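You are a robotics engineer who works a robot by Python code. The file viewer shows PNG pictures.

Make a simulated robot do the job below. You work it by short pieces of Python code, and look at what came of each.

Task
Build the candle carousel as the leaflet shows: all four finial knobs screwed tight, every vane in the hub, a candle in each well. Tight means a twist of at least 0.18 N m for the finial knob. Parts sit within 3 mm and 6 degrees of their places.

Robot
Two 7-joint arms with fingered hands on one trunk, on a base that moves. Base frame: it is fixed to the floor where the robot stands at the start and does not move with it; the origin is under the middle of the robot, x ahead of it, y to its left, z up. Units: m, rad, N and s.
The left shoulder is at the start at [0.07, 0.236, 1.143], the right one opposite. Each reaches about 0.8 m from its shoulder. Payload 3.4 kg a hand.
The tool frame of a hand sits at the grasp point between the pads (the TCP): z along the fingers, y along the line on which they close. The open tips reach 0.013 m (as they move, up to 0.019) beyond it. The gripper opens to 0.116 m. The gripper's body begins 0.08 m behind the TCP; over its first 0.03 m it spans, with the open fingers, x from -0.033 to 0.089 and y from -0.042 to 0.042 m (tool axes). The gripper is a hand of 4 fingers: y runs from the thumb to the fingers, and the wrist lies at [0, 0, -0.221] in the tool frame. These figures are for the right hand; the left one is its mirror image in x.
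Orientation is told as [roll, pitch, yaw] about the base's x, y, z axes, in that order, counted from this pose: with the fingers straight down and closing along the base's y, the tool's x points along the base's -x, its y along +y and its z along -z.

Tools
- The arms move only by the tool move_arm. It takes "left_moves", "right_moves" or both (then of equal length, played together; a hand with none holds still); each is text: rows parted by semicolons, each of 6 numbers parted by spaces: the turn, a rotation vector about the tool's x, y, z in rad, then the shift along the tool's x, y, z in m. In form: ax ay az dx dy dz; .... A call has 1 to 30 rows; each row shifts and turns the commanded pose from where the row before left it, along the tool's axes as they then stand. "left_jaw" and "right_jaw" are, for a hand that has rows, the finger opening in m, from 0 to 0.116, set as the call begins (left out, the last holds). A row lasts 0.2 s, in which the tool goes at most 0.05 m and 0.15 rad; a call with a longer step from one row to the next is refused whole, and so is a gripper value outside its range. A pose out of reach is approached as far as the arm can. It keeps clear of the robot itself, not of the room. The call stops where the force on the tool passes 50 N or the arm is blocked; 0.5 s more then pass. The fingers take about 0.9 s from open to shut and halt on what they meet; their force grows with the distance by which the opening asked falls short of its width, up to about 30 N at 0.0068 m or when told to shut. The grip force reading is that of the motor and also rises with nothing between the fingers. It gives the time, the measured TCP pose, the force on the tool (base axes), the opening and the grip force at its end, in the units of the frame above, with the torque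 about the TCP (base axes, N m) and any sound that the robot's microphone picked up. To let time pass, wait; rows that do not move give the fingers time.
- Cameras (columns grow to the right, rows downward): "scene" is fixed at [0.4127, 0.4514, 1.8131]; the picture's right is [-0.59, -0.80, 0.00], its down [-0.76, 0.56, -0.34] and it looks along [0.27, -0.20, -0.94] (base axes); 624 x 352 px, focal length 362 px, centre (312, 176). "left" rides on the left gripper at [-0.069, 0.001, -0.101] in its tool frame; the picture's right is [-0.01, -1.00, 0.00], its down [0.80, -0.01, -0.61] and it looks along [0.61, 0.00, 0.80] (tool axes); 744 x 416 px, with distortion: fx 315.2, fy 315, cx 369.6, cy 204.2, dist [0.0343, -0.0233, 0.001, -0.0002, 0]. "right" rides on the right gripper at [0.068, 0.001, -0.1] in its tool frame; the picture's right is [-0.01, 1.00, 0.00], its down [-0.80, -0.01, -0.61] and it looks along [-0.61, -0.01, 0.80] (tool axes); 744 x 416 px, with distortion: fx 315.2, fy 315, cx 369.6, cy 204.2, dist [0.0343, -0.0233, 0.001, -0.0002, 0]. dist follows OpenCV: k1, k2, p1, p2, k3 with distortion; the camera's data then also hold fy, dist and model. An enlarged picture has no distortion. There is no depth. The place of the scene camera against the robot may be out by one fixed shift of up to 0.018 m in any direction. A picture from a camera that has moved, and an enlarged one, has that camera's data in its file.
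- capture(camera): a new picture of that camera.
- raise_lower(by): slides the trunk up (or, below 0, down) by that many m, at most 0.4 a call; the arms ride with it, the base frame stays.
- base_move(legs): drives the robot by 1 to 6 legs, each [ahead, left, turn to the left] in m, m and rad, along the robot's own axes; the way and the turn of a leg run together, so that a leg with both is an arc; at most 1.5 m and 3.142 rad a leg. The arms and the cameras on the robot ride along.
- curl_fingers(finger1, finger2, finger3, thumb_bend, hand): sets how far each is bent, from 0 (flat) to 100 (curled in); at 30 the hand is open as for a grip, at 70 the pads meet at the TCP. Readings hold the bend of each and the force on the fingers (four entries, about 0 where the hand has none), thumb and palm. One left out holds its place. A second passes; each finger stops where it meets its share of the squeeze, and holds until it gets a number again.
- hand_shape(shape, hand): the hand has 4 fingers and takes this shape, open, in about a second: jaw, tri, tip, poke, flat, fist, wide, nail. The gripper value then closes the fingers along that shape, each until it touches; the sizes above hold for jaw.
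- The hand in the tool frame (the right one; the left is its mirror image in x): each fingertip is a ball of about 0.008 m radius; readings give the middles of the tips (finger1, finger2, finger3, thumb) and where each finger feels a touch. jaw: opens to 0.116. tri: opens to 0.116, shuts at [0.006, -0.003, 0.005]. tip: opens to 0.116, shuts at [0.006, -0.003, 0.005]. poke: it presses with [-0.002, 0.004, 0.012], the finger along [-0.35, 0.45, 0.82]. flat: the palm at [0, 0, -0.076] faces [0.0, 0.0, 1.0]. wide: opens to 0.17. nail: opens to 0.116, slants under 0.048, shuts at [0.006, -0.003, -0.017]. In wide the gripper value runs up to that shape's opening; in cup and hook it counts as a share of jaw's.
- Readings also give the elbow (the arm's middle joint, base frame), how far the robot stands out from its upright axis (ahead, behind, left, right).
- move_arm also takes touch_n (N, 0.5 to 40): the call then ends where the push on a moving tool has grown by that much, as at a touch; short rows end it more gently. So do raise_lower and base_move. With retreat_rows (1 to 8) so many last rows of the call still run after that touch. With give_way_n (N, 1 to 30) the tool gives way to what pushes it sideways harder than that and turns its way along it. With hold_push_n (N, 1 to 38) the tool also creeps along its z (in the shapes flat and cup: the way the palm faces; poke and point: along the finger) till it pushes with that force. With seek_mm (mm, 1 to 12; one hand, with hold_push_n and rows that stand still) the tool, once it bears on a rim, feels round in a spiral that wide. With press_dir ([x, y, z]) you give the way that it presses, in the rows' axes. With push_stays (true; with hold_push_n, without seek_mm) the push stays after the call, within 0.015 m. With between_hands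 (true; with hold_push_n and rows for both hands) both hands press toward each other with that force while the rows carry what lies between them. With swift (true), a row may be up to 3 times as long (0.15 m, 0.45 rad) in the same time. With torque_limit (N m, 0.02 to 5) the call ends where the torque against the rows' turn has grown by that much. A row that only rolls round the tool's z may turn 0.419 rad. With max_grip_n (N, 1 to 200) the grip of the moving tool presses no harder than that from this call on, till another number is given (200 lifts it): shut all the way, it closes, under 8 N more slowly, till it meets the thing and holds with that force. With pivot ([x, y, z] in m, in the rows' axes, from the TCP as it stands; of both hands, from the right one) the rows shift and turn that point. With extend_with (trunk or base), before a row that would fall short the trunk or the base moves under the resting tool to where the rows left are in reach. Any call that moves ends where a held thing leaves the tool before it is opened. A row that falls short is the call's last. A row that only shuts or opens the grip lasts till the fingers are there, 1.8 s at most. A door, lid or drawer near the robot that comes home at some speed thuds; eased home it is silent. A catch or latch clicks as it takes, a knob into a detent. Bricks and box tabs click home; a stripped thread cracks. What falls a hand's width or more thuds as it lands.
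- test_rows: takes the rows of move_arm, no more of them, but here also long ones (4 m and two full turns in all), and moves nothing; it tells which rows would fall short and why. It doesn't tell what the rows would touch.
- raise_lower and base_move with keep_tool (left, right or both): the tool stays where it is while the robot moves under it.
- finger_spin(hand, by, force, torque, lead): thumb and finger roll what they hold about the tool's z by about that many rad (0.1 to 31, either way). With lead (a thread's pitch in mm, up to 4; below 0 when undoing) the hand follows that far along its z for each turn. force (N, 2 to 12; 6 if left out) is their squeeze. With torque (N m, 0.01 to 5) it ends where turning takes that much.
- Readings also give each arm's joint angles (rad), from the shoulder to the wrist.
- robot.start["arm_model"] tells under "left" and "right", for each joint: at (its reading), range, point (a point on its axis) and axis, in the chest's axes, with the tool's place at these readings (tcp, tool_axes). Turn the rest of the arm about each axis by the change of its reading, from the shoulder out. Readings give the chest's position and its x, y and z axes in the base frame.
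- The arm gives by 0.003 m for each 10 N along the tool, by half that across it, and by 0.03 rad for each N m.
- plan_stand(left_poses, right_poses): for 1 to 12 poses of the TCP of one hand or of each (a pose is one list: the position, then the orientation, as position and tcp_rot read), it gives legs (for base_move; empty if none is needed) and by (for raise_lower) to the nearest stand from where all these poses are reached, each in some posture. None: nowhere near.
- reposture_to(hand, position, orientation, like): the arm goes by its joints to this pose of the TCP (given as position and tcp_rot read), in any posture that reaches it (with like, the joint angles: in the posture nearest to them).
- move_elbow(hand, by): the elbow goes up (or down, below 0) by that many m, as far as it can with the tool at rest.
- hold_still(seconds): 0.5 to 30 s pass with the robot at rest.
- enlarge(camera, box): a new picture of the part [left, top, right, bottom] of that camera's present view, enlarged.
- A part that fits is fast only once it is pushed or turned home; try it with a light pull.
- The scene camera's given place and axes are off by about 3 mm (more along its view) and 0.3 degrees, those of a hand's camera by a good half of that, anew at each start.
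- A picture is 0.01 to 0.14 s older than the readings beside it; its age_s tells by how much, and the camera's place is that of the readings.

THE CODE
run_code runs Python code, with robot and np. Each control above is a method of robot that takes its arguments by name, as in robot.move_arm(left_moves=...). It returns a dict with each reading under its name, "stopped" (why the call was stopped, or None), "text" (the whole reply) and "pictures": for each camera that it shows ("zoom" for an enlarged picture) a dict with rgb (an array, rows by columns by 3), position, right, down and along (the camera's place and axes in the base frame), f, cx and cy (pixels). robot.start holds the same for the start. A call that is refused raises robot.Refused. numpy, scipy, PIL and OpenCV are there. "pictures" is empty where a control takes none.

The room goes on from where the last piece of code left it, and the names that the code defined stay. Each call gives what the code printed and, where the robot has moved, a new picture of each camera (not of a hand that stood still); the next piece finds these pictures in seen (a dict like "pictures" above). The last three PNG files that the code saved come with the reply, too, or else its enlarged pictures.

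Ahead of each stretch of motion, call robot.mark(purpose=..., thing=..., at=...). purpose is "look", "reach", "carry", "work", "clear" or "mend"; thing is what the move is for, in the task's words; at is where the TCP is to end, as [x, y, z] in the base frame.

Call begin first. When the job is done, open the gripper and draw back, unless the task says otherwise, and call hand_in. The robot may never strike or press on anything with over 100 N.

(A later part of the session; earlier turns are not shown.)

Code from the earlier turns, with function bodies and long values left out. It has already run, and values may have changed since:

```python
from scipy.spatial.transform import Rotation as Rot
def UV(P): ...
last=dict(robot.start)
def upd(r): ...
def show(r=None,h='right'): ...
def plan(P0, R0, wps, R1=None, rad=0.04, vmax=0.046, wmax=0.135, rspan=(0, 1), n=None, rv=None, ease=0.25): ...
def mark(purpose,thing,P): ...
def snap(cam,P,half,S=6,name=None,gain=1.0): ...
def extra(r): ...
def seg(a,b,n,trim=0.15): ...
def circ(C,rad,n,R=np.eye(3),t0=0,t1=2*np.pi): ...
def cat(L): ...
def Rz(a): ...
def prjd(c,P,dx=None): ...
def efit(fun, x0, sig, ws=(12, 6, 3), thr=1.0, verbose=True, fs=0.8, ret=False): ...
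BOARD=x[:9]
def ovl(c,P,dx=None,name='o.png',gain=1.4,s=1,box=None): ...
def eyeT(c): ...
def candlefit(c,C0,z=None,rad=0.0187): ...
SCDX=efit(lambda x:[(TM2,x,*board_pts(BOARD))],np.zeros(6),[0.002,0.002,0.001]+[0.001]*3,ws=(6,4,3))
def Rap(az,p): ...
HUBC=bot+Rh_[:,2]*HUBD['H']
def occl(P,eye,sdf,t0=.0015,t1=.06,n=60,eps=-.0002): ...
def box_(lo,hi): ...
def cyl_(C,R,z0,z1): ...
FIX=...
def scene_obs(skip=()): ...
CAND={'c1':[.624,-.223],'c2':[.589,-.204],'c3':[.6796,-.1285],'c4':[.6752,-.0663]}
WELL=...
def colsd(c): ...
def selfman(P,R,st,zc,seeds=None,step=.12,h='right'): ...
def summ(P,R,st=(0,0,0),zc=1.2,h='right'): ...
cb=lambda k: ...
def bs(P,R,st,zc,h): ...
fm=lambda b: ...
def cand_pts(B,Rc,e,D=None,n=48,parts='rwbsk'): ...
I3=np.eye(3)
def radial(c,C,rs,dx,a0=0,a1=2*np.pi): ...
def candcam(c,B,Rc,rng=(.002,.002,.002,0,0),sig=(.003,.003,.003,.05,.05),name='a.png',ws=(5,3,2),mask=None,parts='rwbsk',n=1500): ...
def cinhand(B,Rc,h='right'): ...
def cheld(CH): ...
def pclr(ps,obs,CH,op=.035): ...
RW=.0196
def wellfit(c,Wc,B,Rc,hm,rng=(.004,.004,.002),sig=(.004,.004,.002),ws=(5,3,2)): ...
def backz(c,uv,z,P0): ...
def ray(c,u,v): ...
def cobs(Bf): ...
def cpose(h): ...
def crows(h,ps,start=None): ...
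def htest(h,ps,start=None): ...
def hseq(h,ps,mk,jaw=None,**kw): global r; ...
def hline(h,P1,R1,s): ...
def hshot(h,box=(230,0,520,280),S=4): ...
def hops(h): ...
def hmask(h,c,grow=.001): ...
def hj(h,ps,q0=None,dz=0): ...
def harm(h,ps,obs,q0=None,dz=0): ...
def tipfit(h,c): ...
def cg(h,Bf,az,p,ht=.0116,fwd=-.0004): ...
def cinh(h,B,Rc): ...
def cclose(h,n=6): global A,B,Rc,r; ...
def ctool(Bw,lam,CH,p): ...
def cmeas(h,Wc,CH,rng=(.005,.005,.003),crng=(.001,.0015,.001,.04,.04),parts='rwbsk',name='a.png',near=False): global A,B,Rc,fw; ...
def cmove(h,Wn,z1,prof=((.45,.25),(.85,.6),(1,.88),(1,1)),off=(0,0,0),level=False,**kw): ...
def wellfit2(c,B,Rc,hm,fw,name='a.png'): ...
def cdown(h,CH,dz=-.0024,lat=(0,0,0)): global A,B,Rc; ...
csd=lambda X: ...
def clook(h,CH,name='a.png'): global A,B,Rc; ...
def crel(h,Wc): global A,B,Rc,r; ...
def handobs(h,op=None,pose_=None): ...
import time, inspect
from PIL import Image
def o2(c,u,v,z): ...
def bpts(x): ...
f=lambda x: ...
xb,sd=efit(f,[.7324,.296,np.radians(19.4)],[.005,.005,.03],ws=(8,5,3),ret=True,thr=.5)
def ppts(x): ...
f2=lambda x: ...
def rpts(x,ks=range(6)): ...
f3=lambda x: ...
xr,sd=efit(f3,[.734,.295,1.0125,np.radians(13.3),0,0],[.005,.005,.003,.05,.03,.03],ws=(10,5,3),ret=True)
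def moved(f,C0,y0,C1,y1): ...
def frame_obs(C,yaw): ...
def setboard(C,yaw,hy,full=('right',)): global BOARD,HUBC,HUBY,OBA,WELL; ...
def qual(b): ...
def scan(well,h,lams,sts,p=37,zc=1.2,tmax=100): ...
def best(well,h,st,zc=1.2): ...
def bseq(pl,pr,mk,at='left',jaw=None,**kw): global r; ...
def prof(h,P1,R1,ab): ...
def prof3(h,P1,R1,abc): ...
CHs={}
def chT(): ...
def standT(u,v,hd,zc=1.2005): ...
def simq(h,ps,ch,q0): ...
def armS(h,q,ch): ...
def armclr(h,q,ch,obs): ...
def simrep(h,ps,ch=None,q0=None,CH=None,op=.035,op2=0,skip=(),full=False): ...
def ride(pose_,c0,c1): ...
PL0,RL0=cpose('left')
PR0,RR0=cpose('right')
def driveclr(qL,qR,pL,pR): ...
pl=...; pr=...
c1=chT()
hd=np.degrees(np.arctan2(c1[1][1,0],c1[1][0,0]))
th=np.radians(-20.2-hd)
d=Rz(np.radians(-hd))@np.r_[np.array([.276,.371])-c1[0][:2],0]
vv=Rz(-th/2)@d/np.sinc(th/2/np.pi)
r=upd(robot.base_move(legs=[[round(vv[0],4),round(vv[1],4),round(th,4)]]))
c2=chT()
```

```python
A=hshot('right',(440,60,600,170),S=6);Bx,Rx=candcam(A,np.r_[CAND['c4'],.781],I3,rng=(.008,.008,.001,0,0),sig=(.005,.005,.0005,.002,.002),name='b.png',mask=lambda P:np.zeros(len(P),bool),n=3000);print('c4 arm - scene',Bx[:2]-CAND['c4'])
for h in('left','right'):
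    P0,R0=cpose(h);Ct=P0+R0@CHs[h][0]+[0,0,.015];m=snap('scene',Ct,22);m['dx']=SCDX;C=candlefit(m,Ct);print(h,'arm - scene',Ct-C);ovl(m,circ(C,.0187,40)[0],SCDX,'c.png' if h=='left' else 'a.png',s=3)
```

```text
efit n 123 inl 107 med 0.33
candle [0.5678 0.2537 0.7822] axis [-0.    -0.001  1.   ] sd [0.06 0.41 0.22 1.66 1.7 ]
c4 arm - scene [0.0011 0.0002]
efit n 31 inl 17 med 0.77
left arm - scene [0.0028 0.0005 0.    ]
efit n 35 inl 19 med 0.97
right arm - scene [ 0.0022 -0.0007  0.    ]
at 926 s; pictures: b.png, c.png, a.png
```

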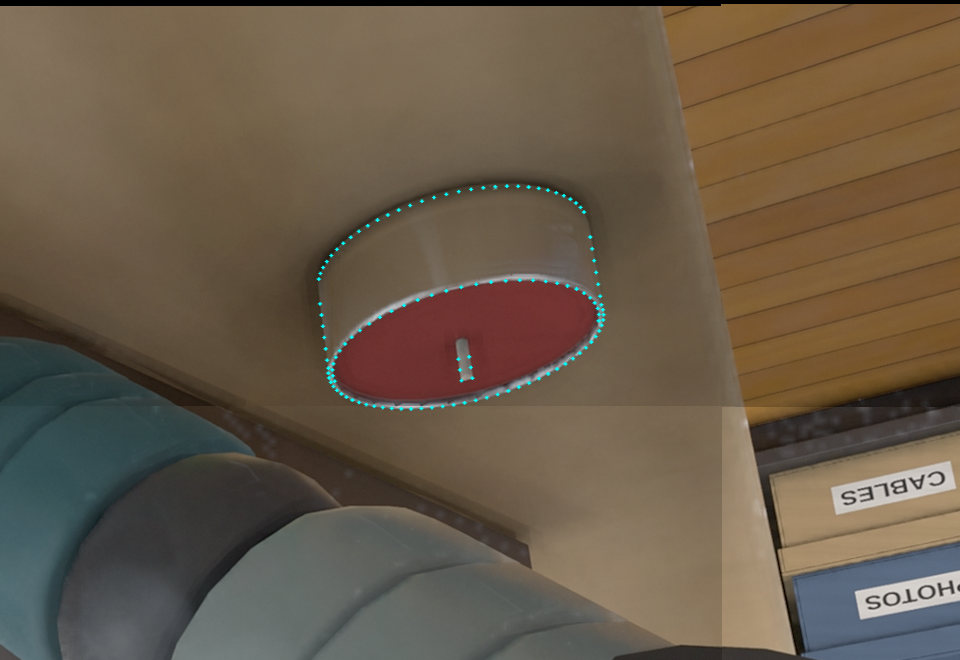

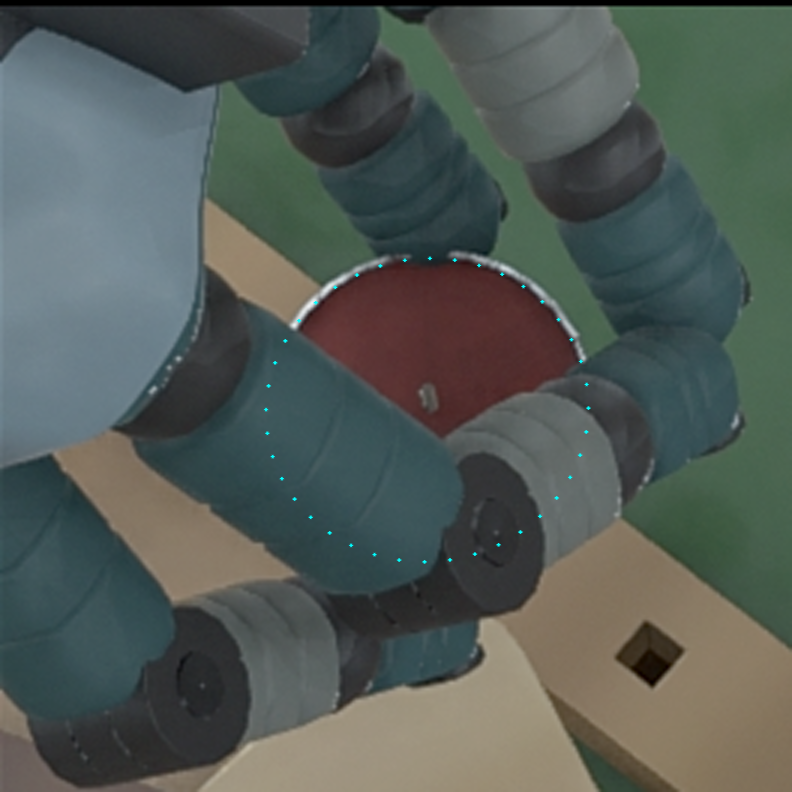

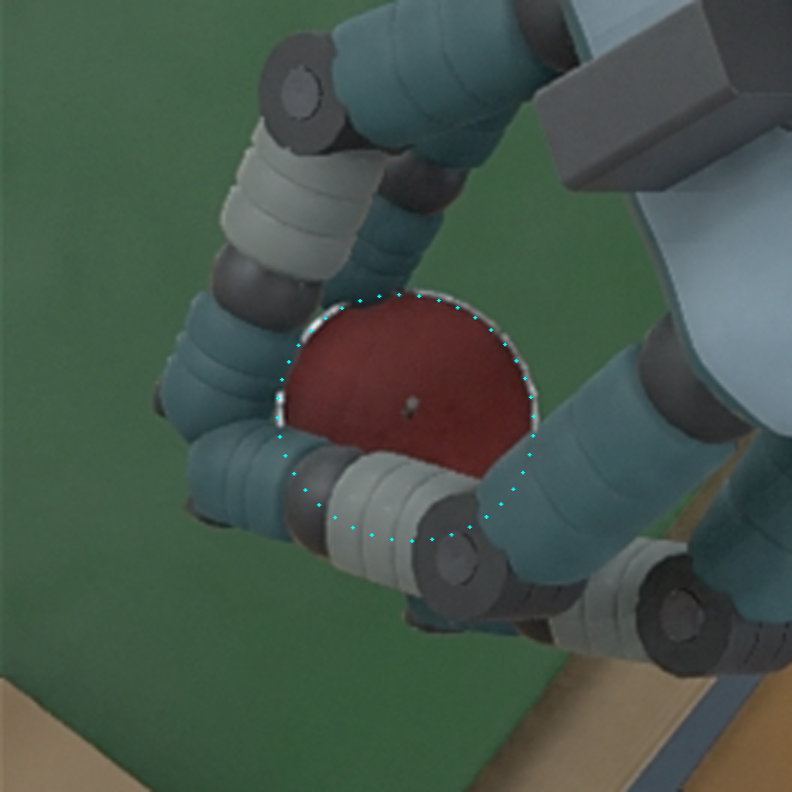

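```python
setboard(xb+[.002,0,0],xb[2],xr[3]);CAND['c4']=[.5685,.2537];FIX['c4']=cobs(np.r_[CAND['c4'],.781])
FIX['basket']=box_([.5,.566,.78],[1.2,1.,.887]);FIX['wash']=box_([.52,.60,.78],[1.2,1.,.93])
PL0,RL0=cpose('left');PR0,RR0=cpose('right')
def pol(az,rr,z): return np.array([HUBC[0]+rr*np.cos(np.radians(az)),HUBC[1]+rr*np.sin(np.radians(az)),z])
def lampath(P0,R0,wps,lamf,CH,p,**kw):
    ps=plan(P0,I3,wps,None,**kw);L=np.cumsum([np.linalg.norm(a[0]-b[0]) for a,b in zip(ps,[(P0,)]+ps[:-1])]);L/=L[-1];lam0=np.degrees(np.arctan2(-R0[1,2],-R0[0,2]));out=[]
    f=lambda lam,p_:(ctool(np.zeros(3),lam,CH,p_)[1] if CH is not None else Rap(lam,-p_))
    rest=Rot.from_matrix(f(lamf(0),p(0) if callable(p) else p).T@R0).as_rotvec()
    for (P,_),s in zip(ps,L): out.append((P,f(lamf(s),p(s) if callable(p) else p)@Rot.from_rotvec(rest*max(0,1-s*3)).as_matrix()))
    return out
from scipy.interpolate import PchipInterpolator as PC
for az,rr,lm,lamE in((62,.195,58,42),(70,.195,62,42),(55,.19,55,44)):
    Pf,Rf=ctool(WELL['far']+[0,0,.010],lamE,CHs['left'],37)
    wps=[pol(az,rr-.015,1.125),pol(az,rr+.005,1.0),pol(az-12,rr-.02,.90),pol(28,.118,.852),Pf]
    p2=lampath(PL0,RL0,wps,PC([0,.45,.7,.93,1],[38.7,lm,lm,lamE+1,lamE]),CHs['left'],37,rad=.05,vmax=.04)
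    print(az,rr,lm);simrep('left',p2,CH=CHs['left'],full=True)
```

```text
62 0.195 58
left n 22 arm (30, 'v60') end (30, 'v60') chest 191 hand (11.4, 'board') held (10, 'board') m 0.22 j6 err 0.0001 step 0.17 q [ 1.09  0.43 -1.22  0.77 -1.34  1.51 -0.26] E [0.671 0.57  1.091]
 arm [(125, 'v60'), (128, 'v60'), (136, 'v60'), (149, 'v60'), (166, 'v60'), (172, 'wash'), (172, 'wash'), (173, 'wash'), (175, 'wash'), (175, 'wash'), (167, 'wash'), (156, 'wash'), (144, 'wash'), (132, 'wash'), (112, 'leaf'), (81, 'leaf'), (61, 'leaf'), (53, 'leaf'), (52, 'leaf'), (41, 'v60'), (32, 'v60'), (30, 'v60')] 
 hand [(61.6, 'v240'), (62.4, 'v240'), (63.6, 'v240'), (64.9, 'v240'), (66.4, 'v240'), (68.2, 'v60'), (68.2, 'v0'), (69.0, 'v60'), (72.8, 'v60'), (85.5, 'v60'), (80.2, 'v60'), (57.6, 'v60'), (44.9, 'v60'), (49.4, 'v60'), (48.8, 'wash'), (44.6, 'plate'), (37.7, 'col1'), (31.9, 'plate'), (21.2, 'col1'), (15.1, 'col1'), (12.6, 'board'), (11.4, 'board')] 
 held [(56, 'v240'), (57, 'v240'), (56, 'v240'), (60, 'v240'), (65, 'v240'), (66, 'v0'), (68, 'v0'), (71, 'v60'), (74, 'v60'), (80, 'v60'), (75, 'v60'), (63, 'v60'), (66, 'v60'), (78, 'v60'), (75, 'plate'), (71, 'col1'), (51, 'board'), (34, 'board'), (23, 'board'), (15, 'board'), (11, 'board'), (10, 'board')]
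70 0.195 62
left n 23 arm (30, 'v60') end (30, 'v60') chest 191 hand (11.4, 'board') held (10, 'board') m 0.29 j6 err 0.0001 step 0.20 q [ 1.09  0.43 -1.22  0.77 -1.33  1.5  -0.26] E [0.672 0.57  1.091]
 arm [(125, 'v60'), (128, 'v60'), (136, 'v60'), (150, 'v60'), (166, 'v60'), (170, 'wash'), (170, 'wash'), (170, 'wash'), (172, 'wash'), (175, 'wash'), (171, 'wash'), (163, 'wash'), (155, 'wash'), (144, 'wash'), (132, 'wash'), (108, 'wash'), (89, 'wash'), (66, 'leaf'), (55, 'leaf'), (53, 'leaf'), (40, 'v60'), (32, 'v60'), (30, 'v60')] 
 hand [(61.6, 'v240'), (62.4, 'v240'), (62.2, 'v240'), (65.1, 'v240'), (66.5, 'v240'), (67.8, 'v300'), (69.4, 'v0'), (67.6, 'v60'), (69.1, 'v60'), (79.3, 'v60'), (82.5, 'v60'), (59.8, 'v60'), (46.3, 'v60'), (43.4, 'v60'), (50.3, 'wash'), (33.1, 'wash'), (35.9, 'col1'), (27.7, 'col1'), (27.3, 'col1'), (19.2, 'col1'), (14.9, 'col1'), (12.5, 'board'), (11.4, 'board')] 
 held [(56, 'v240'), (57, 'v240'), (56, 'v240'), (59, 'v240'), (64, 'v240'), (66, 'v0'), (68, 'v0'), (66, 'v60'), (66, 'v60'), (72, 'v60'), (72, 'v60'), (63, 'v60'), (64, 'v60'), (69, 'v60'), (77, 'plate'), (67, 'plate'), (61, 'col1'), (45, 'board'), (32, 'board'), (21, 'board'), (15, 'board'), (11, 'board'), (10, 'board')]
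55 0.19 55
left n 22 arm (31, 'v0') end (31, 'v0') chest 191 hand (11.4, 'board') held (10, 'board') m 0.17 j6 err 0.0002 step 0.13 q [ 1.08  0.45 -1.21  0.81 -1.34  1.48 -0.22] E [0.67  0.577 1.089]
 arm [(125, 'v60'), (128, 'v60'), (135, 'v60'), (146, 'v60'), (163, 'v60'), (175, 'wash'), (175, 'wash'), (176, 'wash'), (178, 'wash'), (179, 'wash'), (170, 'wash'), (157, 'wash'), (142, 'leaf'), (117, 'leaf'), (94, 'leaf'), (71, 'leaf'), (57, 'leaf'), (53, 'leaf'), (54, 'leaf'), (42, 'v60'), (34, 'v60'), (31, 'v0')] 
 hand [(61.5, 'v240'), (62.2, 'v240'), (63.7, 'v240'), (65.0, 'v240'), (66.4, 'v240'), (68.2, 'v60'), (69.7, 'v0'), (66.9, 'v0'), (77.7, 'v60'), (87.5, 'v60'), (84.3, 'v60'), (61.0, 'v60'), (43.3, 'v60'), (49.0, 'v60'), (55.2, 'knob1'), (49.6, 'plate'), (38.1, 'leaf'), (32.3, 'plate'), (20.3, 'col1'), (14.6, 'col1'), (12.6, 'board'), (11.4, 'board')] 
 held [(56, 'v240'), (57, 'v240'), (56, 'v240'), (60, 'v240'), (65, 'v240'), (66, 'v0'), (66, 'v0'), (68, 'v0'), (78, 'v0'), (86, 'v60'), (77, 'v60'), (63, 'v60'), (65, 'v60'), (77, 'v60'), (77, 'plate'), (74, 'plate'), (53, 'board'), (34, 'board'), (22, 'board'), (15, 'board'), (11, 'board'), (10, 'board')]
at 926 s; pictures: none, as the robot has not moved
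```

```python
az,rr,lm,lamE=62,.195,58,42
Pf,Rf=ctool(WELL['far']+[0,0,.010],lamE,CHs['left'],37)
wps=[pol(az,rr-.015,1.125),pol(az,rr+.005,1.0),pol(az-12,rr-.02,.90),pol(30,.124,.858)]
p2=lampath(PL0,RL0,wps,PC([0,.48,.75,1],[38.7,lm,lm,lamE+3]),CHs['left'],37,rad=.05,vmax=.04)
simrep('left',p2,CH=CHs['left'],full=True)
Pn,Rn=ctool(WELL['near']+[0,0,.010],224,CHs['right'],38);ra=np.array([np.cos(np.radians(222)),np.sin(np.radians(222)),0])
p3=plan(PR0,RR0,[Pn+ra*.08+[0,0,.045],Pn+ra*.025+[0,0,.018]],Rn,rad=.04,rspan=(0,.8),n=len(p2))
simrep('right',p3,CH=CHs['right'],full=True)
```

```text
left n 21 arm (50, 'leaf') end (50, 'leaf') chest 191 hand (31.5, 'leaf') held (30, 'board') m 0.22 j6 err 0.0002 step 0.12 q [ 1.12  0.5  -1.2   0.76 -1.31  1.55 -0.28] E [0.675 0.589 1.102]
 arm [(125, 'v60'), (129, 'v60'), (136, 'v60'), (150, 'v60'), (167, 'v60'), (172, 'wash'), (172, 'wash'), (173, 'wash'), (175, 'wash'), (176, 'wash'), (169, 'wash'), (157, 'wash'), (146, 'wash'), (135, 'wash'), (119, 'leaf'), (92, 'leaf'), (72, 'leaf'), (62, 'leaf'), (55, 'leaf'), (52, 'leaf'), (50, 'leaf')] 
 hand [(61.6, 'v240'), (62.3, 'v240'), (63.8, 'v240'), (65.0, 'v240'), (66.5, 'v240'), (68.3, 'v60'), (68.2, 'v0'), (69.0, 'v60'), (72.3, 'v60'), (84.6, 'v60'), (82.6, 'v60'), (60.4, 'v60'), (46.2, 'v60'), (47.2, 'v60'), (52.0, 'wash'), (45.8, 'plate'), (42.6, 'col1'), (37.5, 'col1'), (33.7, 'plate'), (32.6, 'plate'), (31.5, 'leaf')] 
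 held [(56, 'v240'), (57, 'v240'), (56, 'v240'), (60, 'v240'), (65, 'v240'), (66, 'v300'), (68, 'v0'), (71, 'v60'), (73, 'v60'), (80, 'v60'), (76, 'v60'), (64, 'v60'), (65, 'v60'), (74, 'v60'), (77, 'plate'), (71, 'plate'), (61, 'board'), (46, 'board'), (37, 'board'), (32, 'board'), (30, 'board')]
right n 21 arm (76, 'v180') end (76, 'v180') chest 107 hand (23.2, 'plate') held (28, 'board') m 0.19 j4 err 0.0002 step 0.12 q [ 1.13  0.73 -1.73  2.14 -2.42  0.78  2.09] E [ 0.386 -0.096  1.102]
 arm [(219, 'rest1'), (219, 'rest1'), (218, 'rest1'), (218, 'rest1'), (218, 'rest1'), (211, 'v240'), (201, 'v240'), (193, 'v240'), (185, 'v240'), (177, 'v240'), (168, 'v240'), (158, 'v180'), (145, 'v180'), (133, 'v180'), (120, 'v180'), (107, 'v180'), (96, 'v180'), (87, 'v180'), (81, 'v180'), (78, 'v180'), (76, 'v180')] 
 hand [(84.1, 'vrack'), (82.4, 'vrack'), (80.0, 'vrack'), (77.4, 'vrack'), (75.4, 'vrack'), (73.3, 'vrack'), (71.2, 'vrack'), (68.9, 'vrack'), (66.9, 'vrack'), (64.9, 'vrack'), (64.9, 'vrack'), (67.4, 'vrack'), (65.5, 'col3'), (59.9, 'c4'), (51.6, 'c4'), (44.4, 'plate'), (35.8, 'plate'), (29.7, 'plate'), (25.8, 'plate'), (23.8, 'plate'), (23.2, 'plate')] 
 held [(81, 'vrack'), (80, 'vrack'), (77, 'vrack'), (75, 'vrack'), (73, 'vrack'), (71, 'vrack'), (69, 'vrack'), (66, 'vrack'), (64, 'vrack'), (63, 'vrack'), (63, 'vrack'), (67, 'vrack'), (64, 'board'), (57, 'board'), (50, 'board'), (42, 'board'), (37, 'board'), (33, 'board'), (30, 'board'), (29, 'board'), (28, 'board')]
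at 926 s; pictures: none, as the robot has not moved
```

```python
bseq(p2,p3,('carry','candle'));print(r['stopped'],UV(np.array(last['left_elbow'])),UV(np.array(last['right_elbow'])))
o=scene_obs()
for h in('left','right'): print(armclr(h,np.array(last[h+'_joint angles']),chT(),o))
WN={}
for h,w,nm in(('left','far','a.png'),('right','near','b.png')):
    A=hshot(h,(230,0,520,250));P0,R0=cpose(h);hm=hmask(h,A);B,Rc=candcam(A,P0+R0@CHs[h][0],R0@CHs[h][1],rng=(.001,.001,.001,.05,.05),name=None,mask=hm);CHs[h]=cinh(h,B,Rc)
    ovl(A,circ(WELL[w],RW,60)[0],None,nm,gain=1.8)
```

```text
left uvz [0.8434 0.3573 0.8572] rpy [ 0.2 37.5 45.2] w 0.0204 gf 6.0 F [-0.5 -0.4 -0.7] M [0.03, 0.0, -0.03] ff [5.7, 0.1, 0.0, 0.0, 5.6, 0.0] q [ 1.1   0.52 -1.17  0.81 -1.33  1.55 -0.26] zc 1.2024 t 931.3 stop None
right uvz [0.631  0.255  0.8548] rpy [ -0.3 -38.2  44.1] w 0.0217 gf 6.4 F [-0.4 -0.3  0. ] M [0.01, 0.0, 0.01] ff [5.4, 0.0, 0.0, 0.1, 5.3, 0.1] q [ 1.11  0.75 -1.73  2.16 -2.45  0.78  2.1 ] zc 1.2024 t 931.3 stop None
  >> left_touch: [[-0.0176, 0.0201, 0.0053], -, -, [-0.0194, -0.0182, 0.0049]]
  >> right_touch: [[0.019, 0.0189, 0.0039], -, -, [0.0173, -0.0194, 0.003]]
None [0.6745 0.5983 1.0988] [ 0.3827 -0.0974  1.0991]
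(53, 'leaf')
(80, 'v180')
efit n 91 inl 66 med 0.56
candle [0.8533 0.3653 0.8326] axis [0.005 0.    1.   ] sd [0.12 0.12 0.09 2.4  2.39]
pinch - candle axis mm: forward -0.68 side 0.84 height 11.26 tilt 37.2 roll 0.0
efit n 99 inl 74 med 0.48
candle [0.6235 0.2473 0.8278] axis [-0.016  0.006  1.   ] sd [0.11 0.1  0.08 2.2  2.18]
pinch - candle axis mm: forward 0.29 side 0.18 height 11.36 tilt 37.9 roll 0.6
at 931 s; pictures: scene, right, left, a.png, b.png
```

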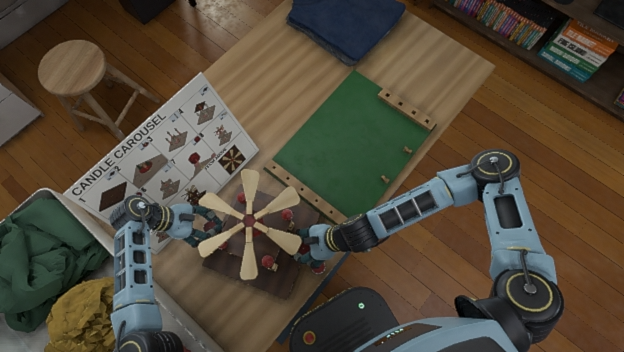

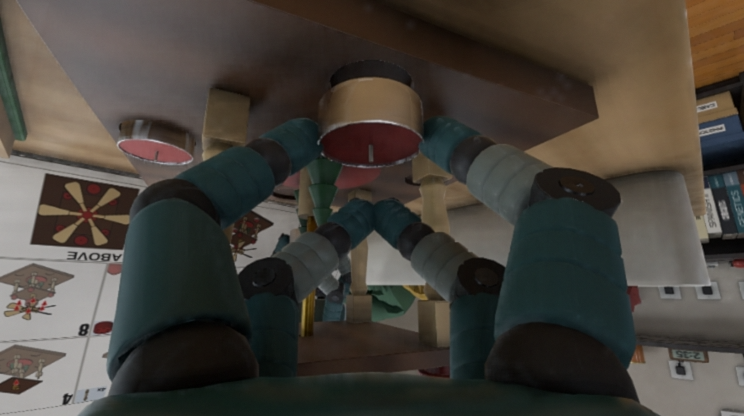

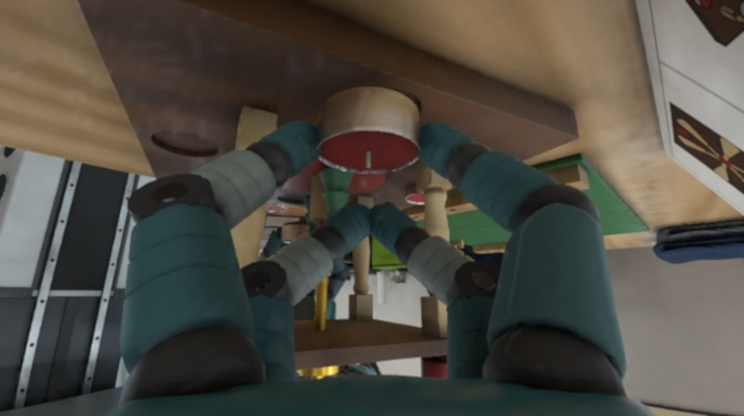

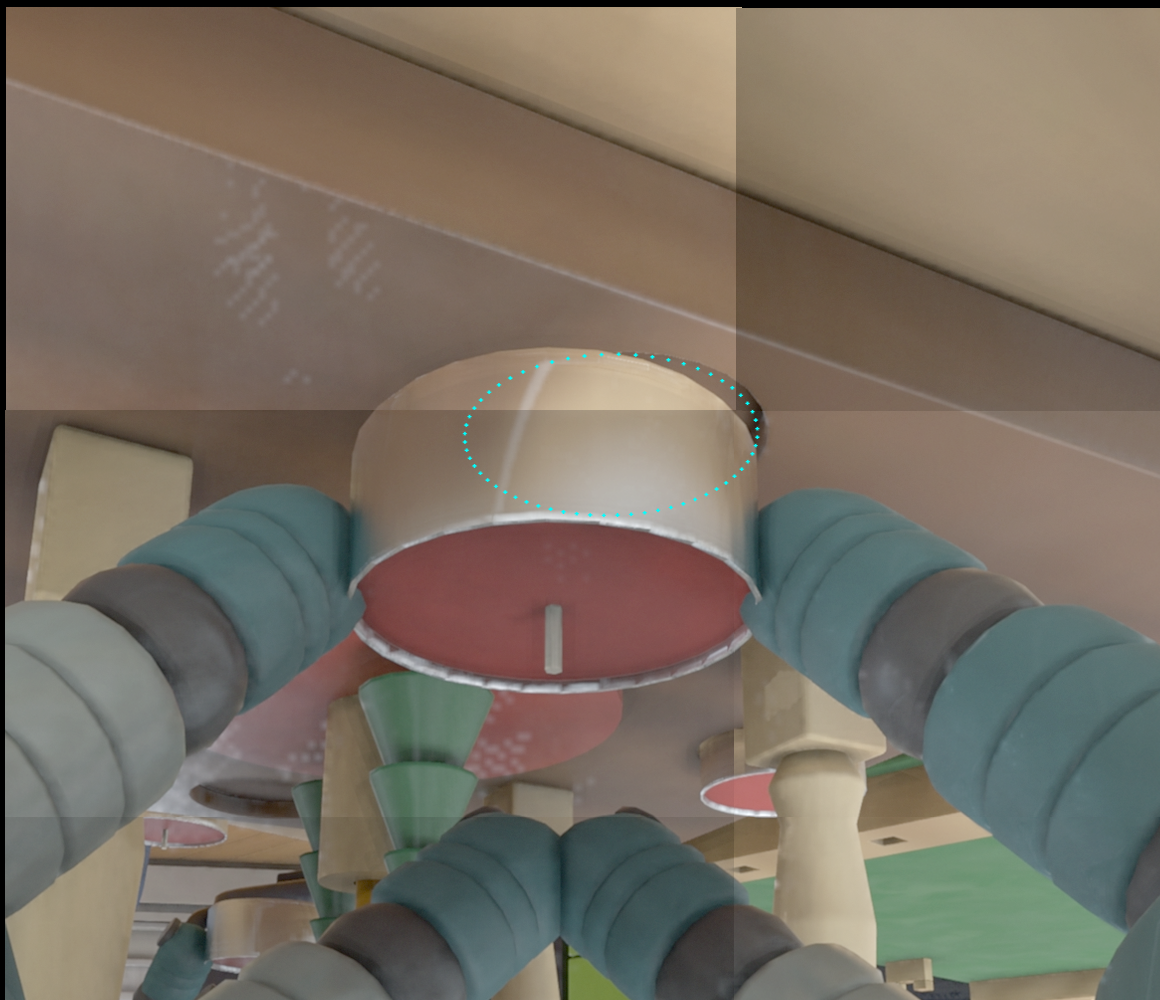

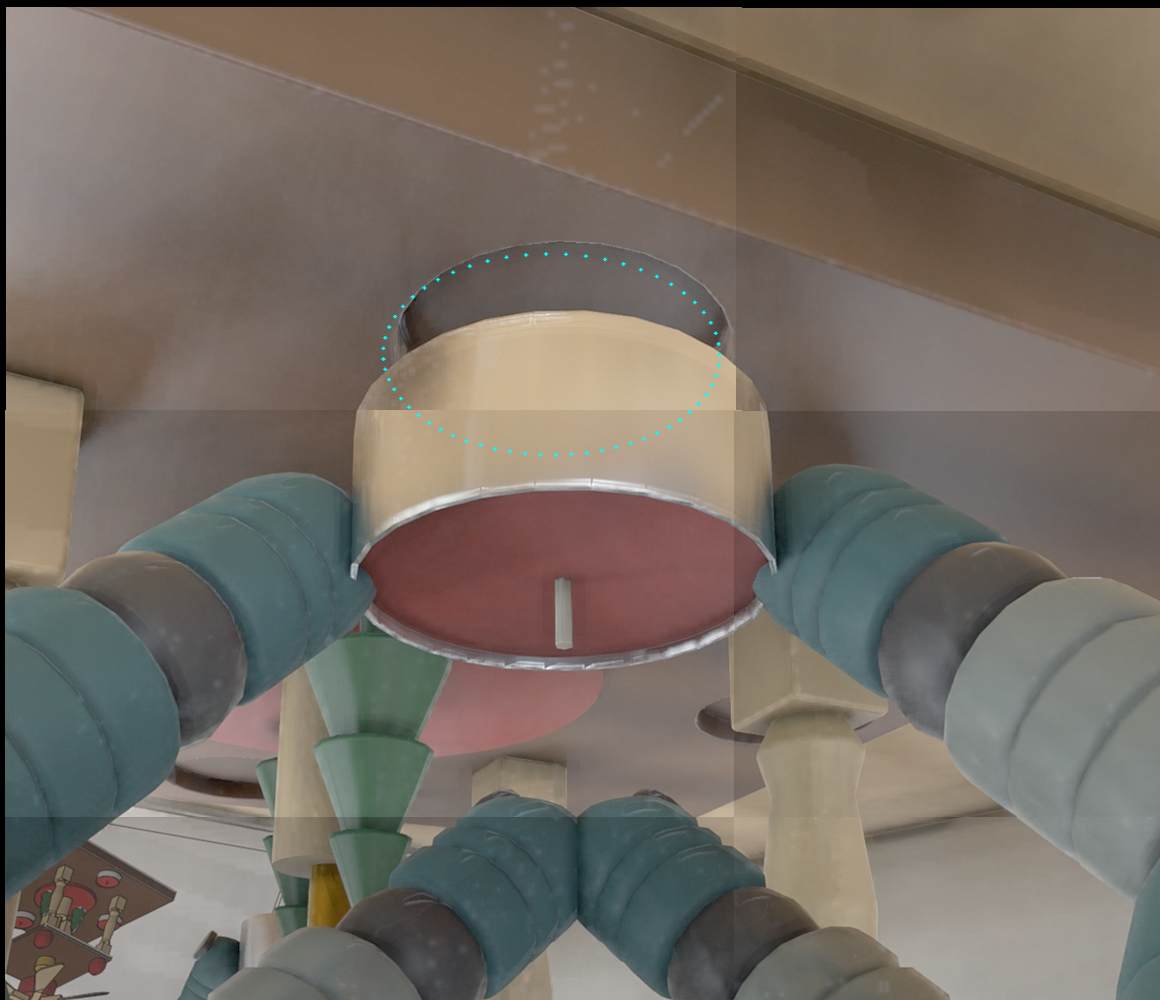

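```python
def boardfit(h,x0,CH=None,name='a.png',box=(60,0,690,210),S=3,full=('right',),ws=(10,5,3,2)):
    c=hshot(h,box,S);e=eyeT(c);hm=hmask(h,c,.002);P0,R0=cpose(h);fo=frame_obs(x0,x0[3])
    occ=[fo['col%d'%i] for i in range(4)]+[cyl_(x0[:2],.052,.80,.82),fo['trees']]+[cobs(WELL[k]-[0,0,.0045]) for k in full]
    if CH is not None:
        Bc,Rc_=P0+R0@CH[0],R0@CH[1];occ.append(lambda X:cyl_([0,0],.0195,-.0005,.015)((X-Bc)@Rc_))
    sdall=lambda X:np.min([f(X) for f in occ],0);R_=Rz(x0[3]);el=R_.T@(e-x0[:3]);L=[];cs=[np.array([a*.125,b*.125,0]) for a,b in((1,-1),(1,1),(-1,1),(-1,-1))]
    for i in range(4):
        a,b=cs[i],cs[(i+1)%4];L.append(seg(a,b,50,.02));n=(a+b)/.25
        if el@n>.135: L.append(seg(a-[0,0,.0214],b-[0,0,.0214],30,.02))
    for k,a in(('far',0),('left',90),('near',180),('right',270)):
        if k not in full: L.append(circ(Rz(np.radians(a))@[.0981,0,0],RW,50))
    Pl,Tl=cat(L);P=x0[:3]+Pl@R_.T;uv=prjd(c,P);H_,W_=c['rgb'].shape[:2]
    m=~hm(P)&~occl(P,e,sdall,t0=0,eps=.0008,t1=.25)&(uv[:,0]>15)&(uv[:,0]<W_-15)&(uv[:,1]>15)&(uv[:,1]<H_-15)&((P-e)@UV(np.array(c['along']))>.03);Pl,Tl=Pl[m],Tl[m]
    f=lambda x:[(c,None,x[:3]+Pl@Rz(x[3]).T,Tl@Rz(x[3]).T)]
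    x,sd=efit(f,x0,[.004,.004,.003,.02],ws=ws,ret=True,thr=.5);print(h,'board',x.round(4),'yaw',round(np.degrees(x[3]),2),'sd',(sd*1000).round(2));ovl(c,f(x)[0][2],None,name,gain=1.8)
    return x
wof=lambda x,k:x[:3]+Rz(x[3]+np.radians(dict(far=0,left=90,near=180,right=270)[k]))@[.0981,0,0]
XB={}
for h,w,nm in(('left','far','a.png'),('right','near','b.png')):
    XB[h]=boardfit(h,BOARD[:4].copy(),CHs[h],nm);WN[h]=wof(XB[h],w);print(w,WN[h],(WN[h]-WELL[w])*1000)
```

```text
efit n 167 inl 145 med 0.28
left board [0.7356 0.2955 0.802  0.3354] yaw 19.22 sd [0.15 0.05 0.12 0.6 ]
far [0.8282 0.3278 0.802 ] [ 0.2745 -1.3495 -0.3789]
efit n 122 inl 97 med 0.47
right board [0.7344 0.2976 0.8013 0.3378] yaw 19.36 sd [0.09 0.07 0.08 0.75]
near [0.6418 0.265  0.8013] [-0.9757  0.91   -1.1263]
at 931 s; pictures: a.png, b.png
```

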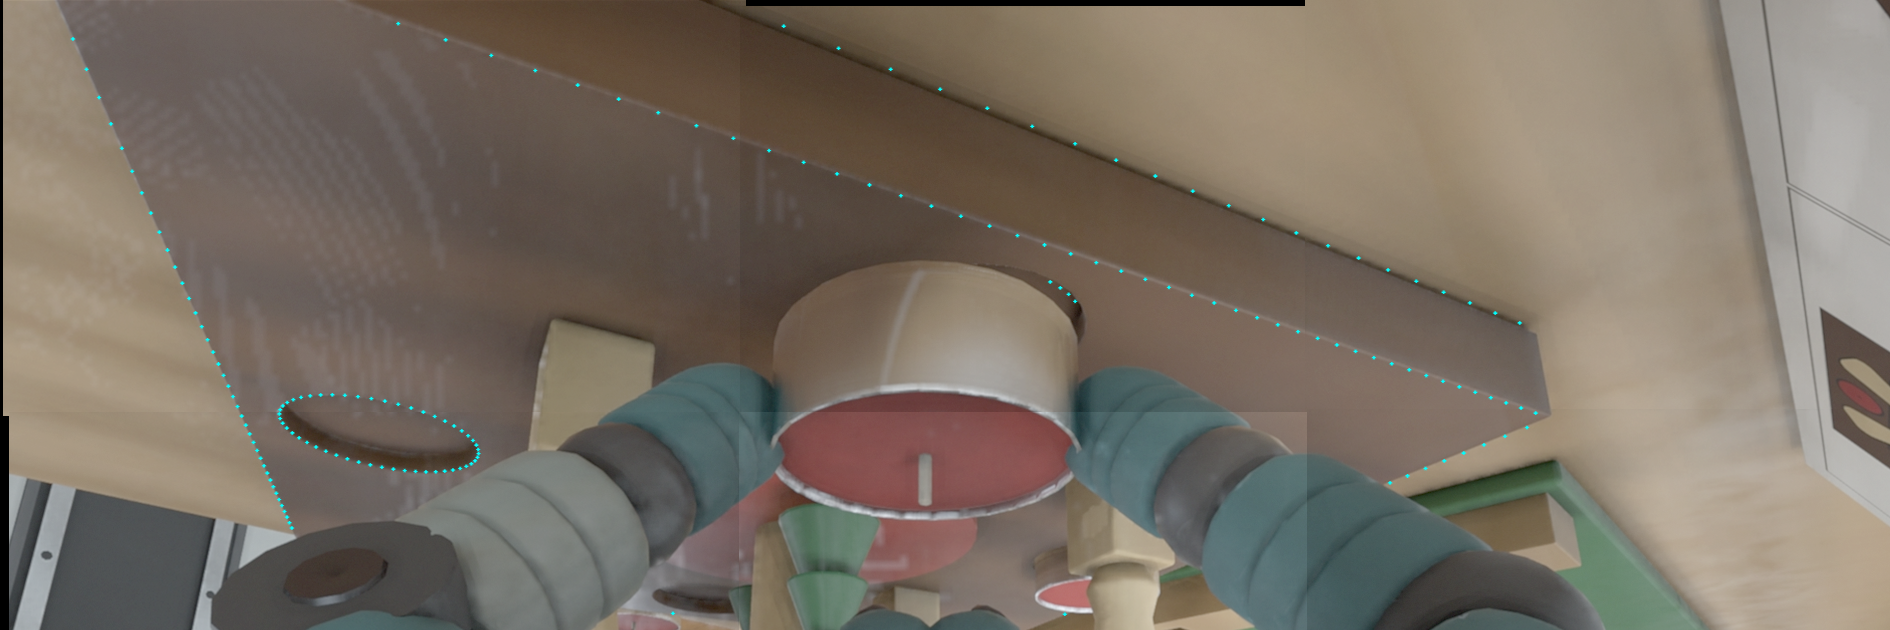

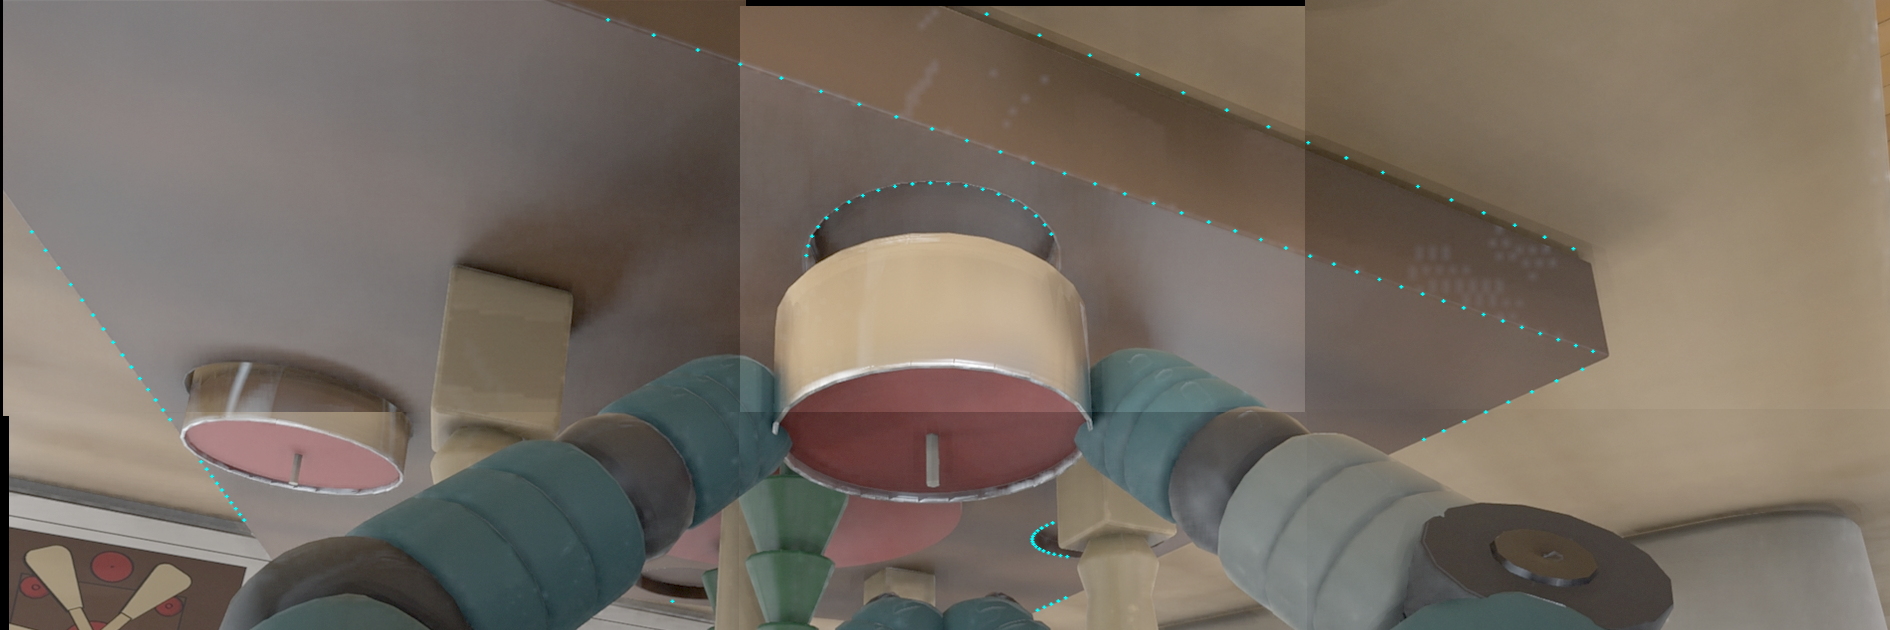

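```python
PT={}
for h,lam,p in(('left',42,37),('right',224,38)):
    P1,R1=ctool(WN[h]+[0,0,.005],lam,CHs[h],p);PT[h]=prof(h,P1,R1,((.2,.1),(.45,.28),(.7,.48),(.88,.68),(.98,.86),(1,1),(1,1)));simrep(h,PT[h],CH=CHs[h])
bseq(PT['left'],PT['right'],('carry','candle'),touch_n=3);print(r['stopped'],UV(np.array(last['left_elbow'])))
src=inspect.getsource(boardfit).replace('.0214','.0202').replace("if el@n>.135:","if el@n>.135 and bottom:").replace("ws=(10,5,3,2))","ws=(10,5,3,2),bottom=False)")
exec(src)
def both_meas(h,w,nm,full=('right',),near=False):
    global A,B,Rc
    A=hshot(h,(230,0,520,250));P0,R0=cpose(h);hm=hmask(h,A);B,Rc=candcam(A,P0+R0@CHs[h][0],R0@CHs[h][1],rng=(.001,.001,.001,.05,.05),name=None,mask=hm);CHs[h]=cinh(h,B,Rc)
    XB[h]=boardfit(h,XB[h],CHs[h],None,full=full,ws=(6,3,2));Wb=wof(XB[h],w);fw=R0[:,2]*[1,1,0];fw/=np.linalg.norm(fw);sd_=np.cross(fw,[0,0,1])
    Wn,Pw=wellfit(A,Wb,B,Rc,hm,None,(.001,.001,.0005),ws=(4,2,1.5)) if not near else (Wb,circ(Wb,RW,60)[0])
    Image.fromarray(ovl(A,np.r_[Pw,cand_pts(B,Rc,eyeT(A))[0]],None,None,gain=1.8,s=1.6,box=[180,80,980,780])).save(nm)
    for n_,W_ in(('board',Wb),('rim',Wn)):
        d=B-W_;print(h,n_,'foot - well mm: forward %.2f right %.2f up %.2f'%(d@fw*1000,d@sd_*1000,d[2]*1000),'| lean fwd %.1f right %.1f'%(np.degrees(Rc[:,2]@fw),np.degrees(Rc[:,2]@sd_)))
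    return Wb,Wn,B.copy(),Rc.copy(),fw
MS={h:both_meas(h,w,nm) for h,w,nm in(('left','far','a.png'),('right','near','b.png'))}
```

```text
left n 7 arm (28, 'v60') end (28, 'v60') chest 190 hand (6.2, 'board') held (5, 'board') m 0.46 j6 err 0.0002 step 0.03 q [ 1.07  0.43 -1.19  0.78 -1.36  1.5  -0.27] E [0.671 0.571 1.087]
right n 7 arm (52, 'v180') end (52, 'v180') chest 121 hand (5.8, 'board') held (4, 'board') m 0.39 j4 err 0.0002 step 0.04 q [ 1.09  0.63 -1.73  2.01 -2.44  0.75  2.09] E [ 0.406 -0.077  1.087]
left uvz [0.8183 0.3208 0.832 ] rpy [ 0.2 37.3 42.1] w 0.0204 gf 6.3 F [0.2 0.1 0.2] M [-0.02, -0.01, 0.0] ff [5.6, 0.0, 0.0, 0.0, 5.6, 0.0] q [ 1.06  0.44 -1.2   0.81 -1.36  1.49 -0.25] zc 1.2024 t 933.9 stop None
right uvz [0.6506 0.2729 0.8327] rpy [  1.3 -37.5  43.2] w 0.0217 gf 5.7 F [-0.7  0.1  0. ] M [0.03, -0.04, 0.03] ff [5.5, 0.0, 0.1, 0.0, 5.4, 0.0] q [ 1.08  0.64 -1.72  2.02 -2.42  0.76  2.08] zc 1.2024 t 933.9 stop None
  >> left_touch: [[-0.0178, 0.0197, 0.0047], -, -, [-0.0185, -0.0179, 0.0049]]
  >> right_touch: [[0.0185, 0.0189, 0.0041], -, -, [0.0176, -0.0188, 0.0042]]
None [0.6684 0.5787 1.086 ]
efit n 91 inl 69 med 0.52
candle [0.8264 0.3275 0.8064] axis [0.003 0.    1.   ] sd [0.12 0.11 0.09 2.31 2.35]
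pinch - candle axis mm: forward -0.68 side 0.83 height 11.26 tilt 37.2 roll -0.0
efit n 119 inl 96 med 0.44
left board [0.7354 0.2962 0.8025 0.3376] yaw 19.34 sd [0.08 0.07 0.06 0.61]
efit n 48 inl 42 med 0.37
well [0.8275 0.3285 0.8021] sd [0.16 0.14 0.17]
left board foot - well mm: forward 1.92 right 0.15 up 3.98 | lean fwd -0.1 right -0.1
left rim foot - well mm: forward 1.40 right -0.04 up 4.37 | lean fwd -0.1 right -0.1
efit n 102 inl 76 med 0.52
candle [0.6423 0.2647 0.8066] axis [ 0.001 -0.008  1.   ] sd [0.11 0.1  0.08 2.33 2.34]
pinch - candle axis mm: forward 0.15 side 0.19 height 11.51 tilt 37.3 roll 0.6
efit n 83 inl 51 med 0.58
right board [0.734  0.2979 0.8013 0.3415] yaw 19.57 sd [0.1  0.15 0.11 0.9 ]
efit n 45 inl 37 med 0.47
well [0.6413 0.2649 0.8015] sd [0.17 0.18 0.21]
right board foot - well mm: forward 0.29 right 0.69 up 5.27 | lean fwd -0.3 right 0.4
right rim foot - well mm: forward 0.57 right 0.81 up 5.03 | lean fwd -0.3 right 0.4
at 934 s; pictures: scene, right, left, a.png, b.png
```

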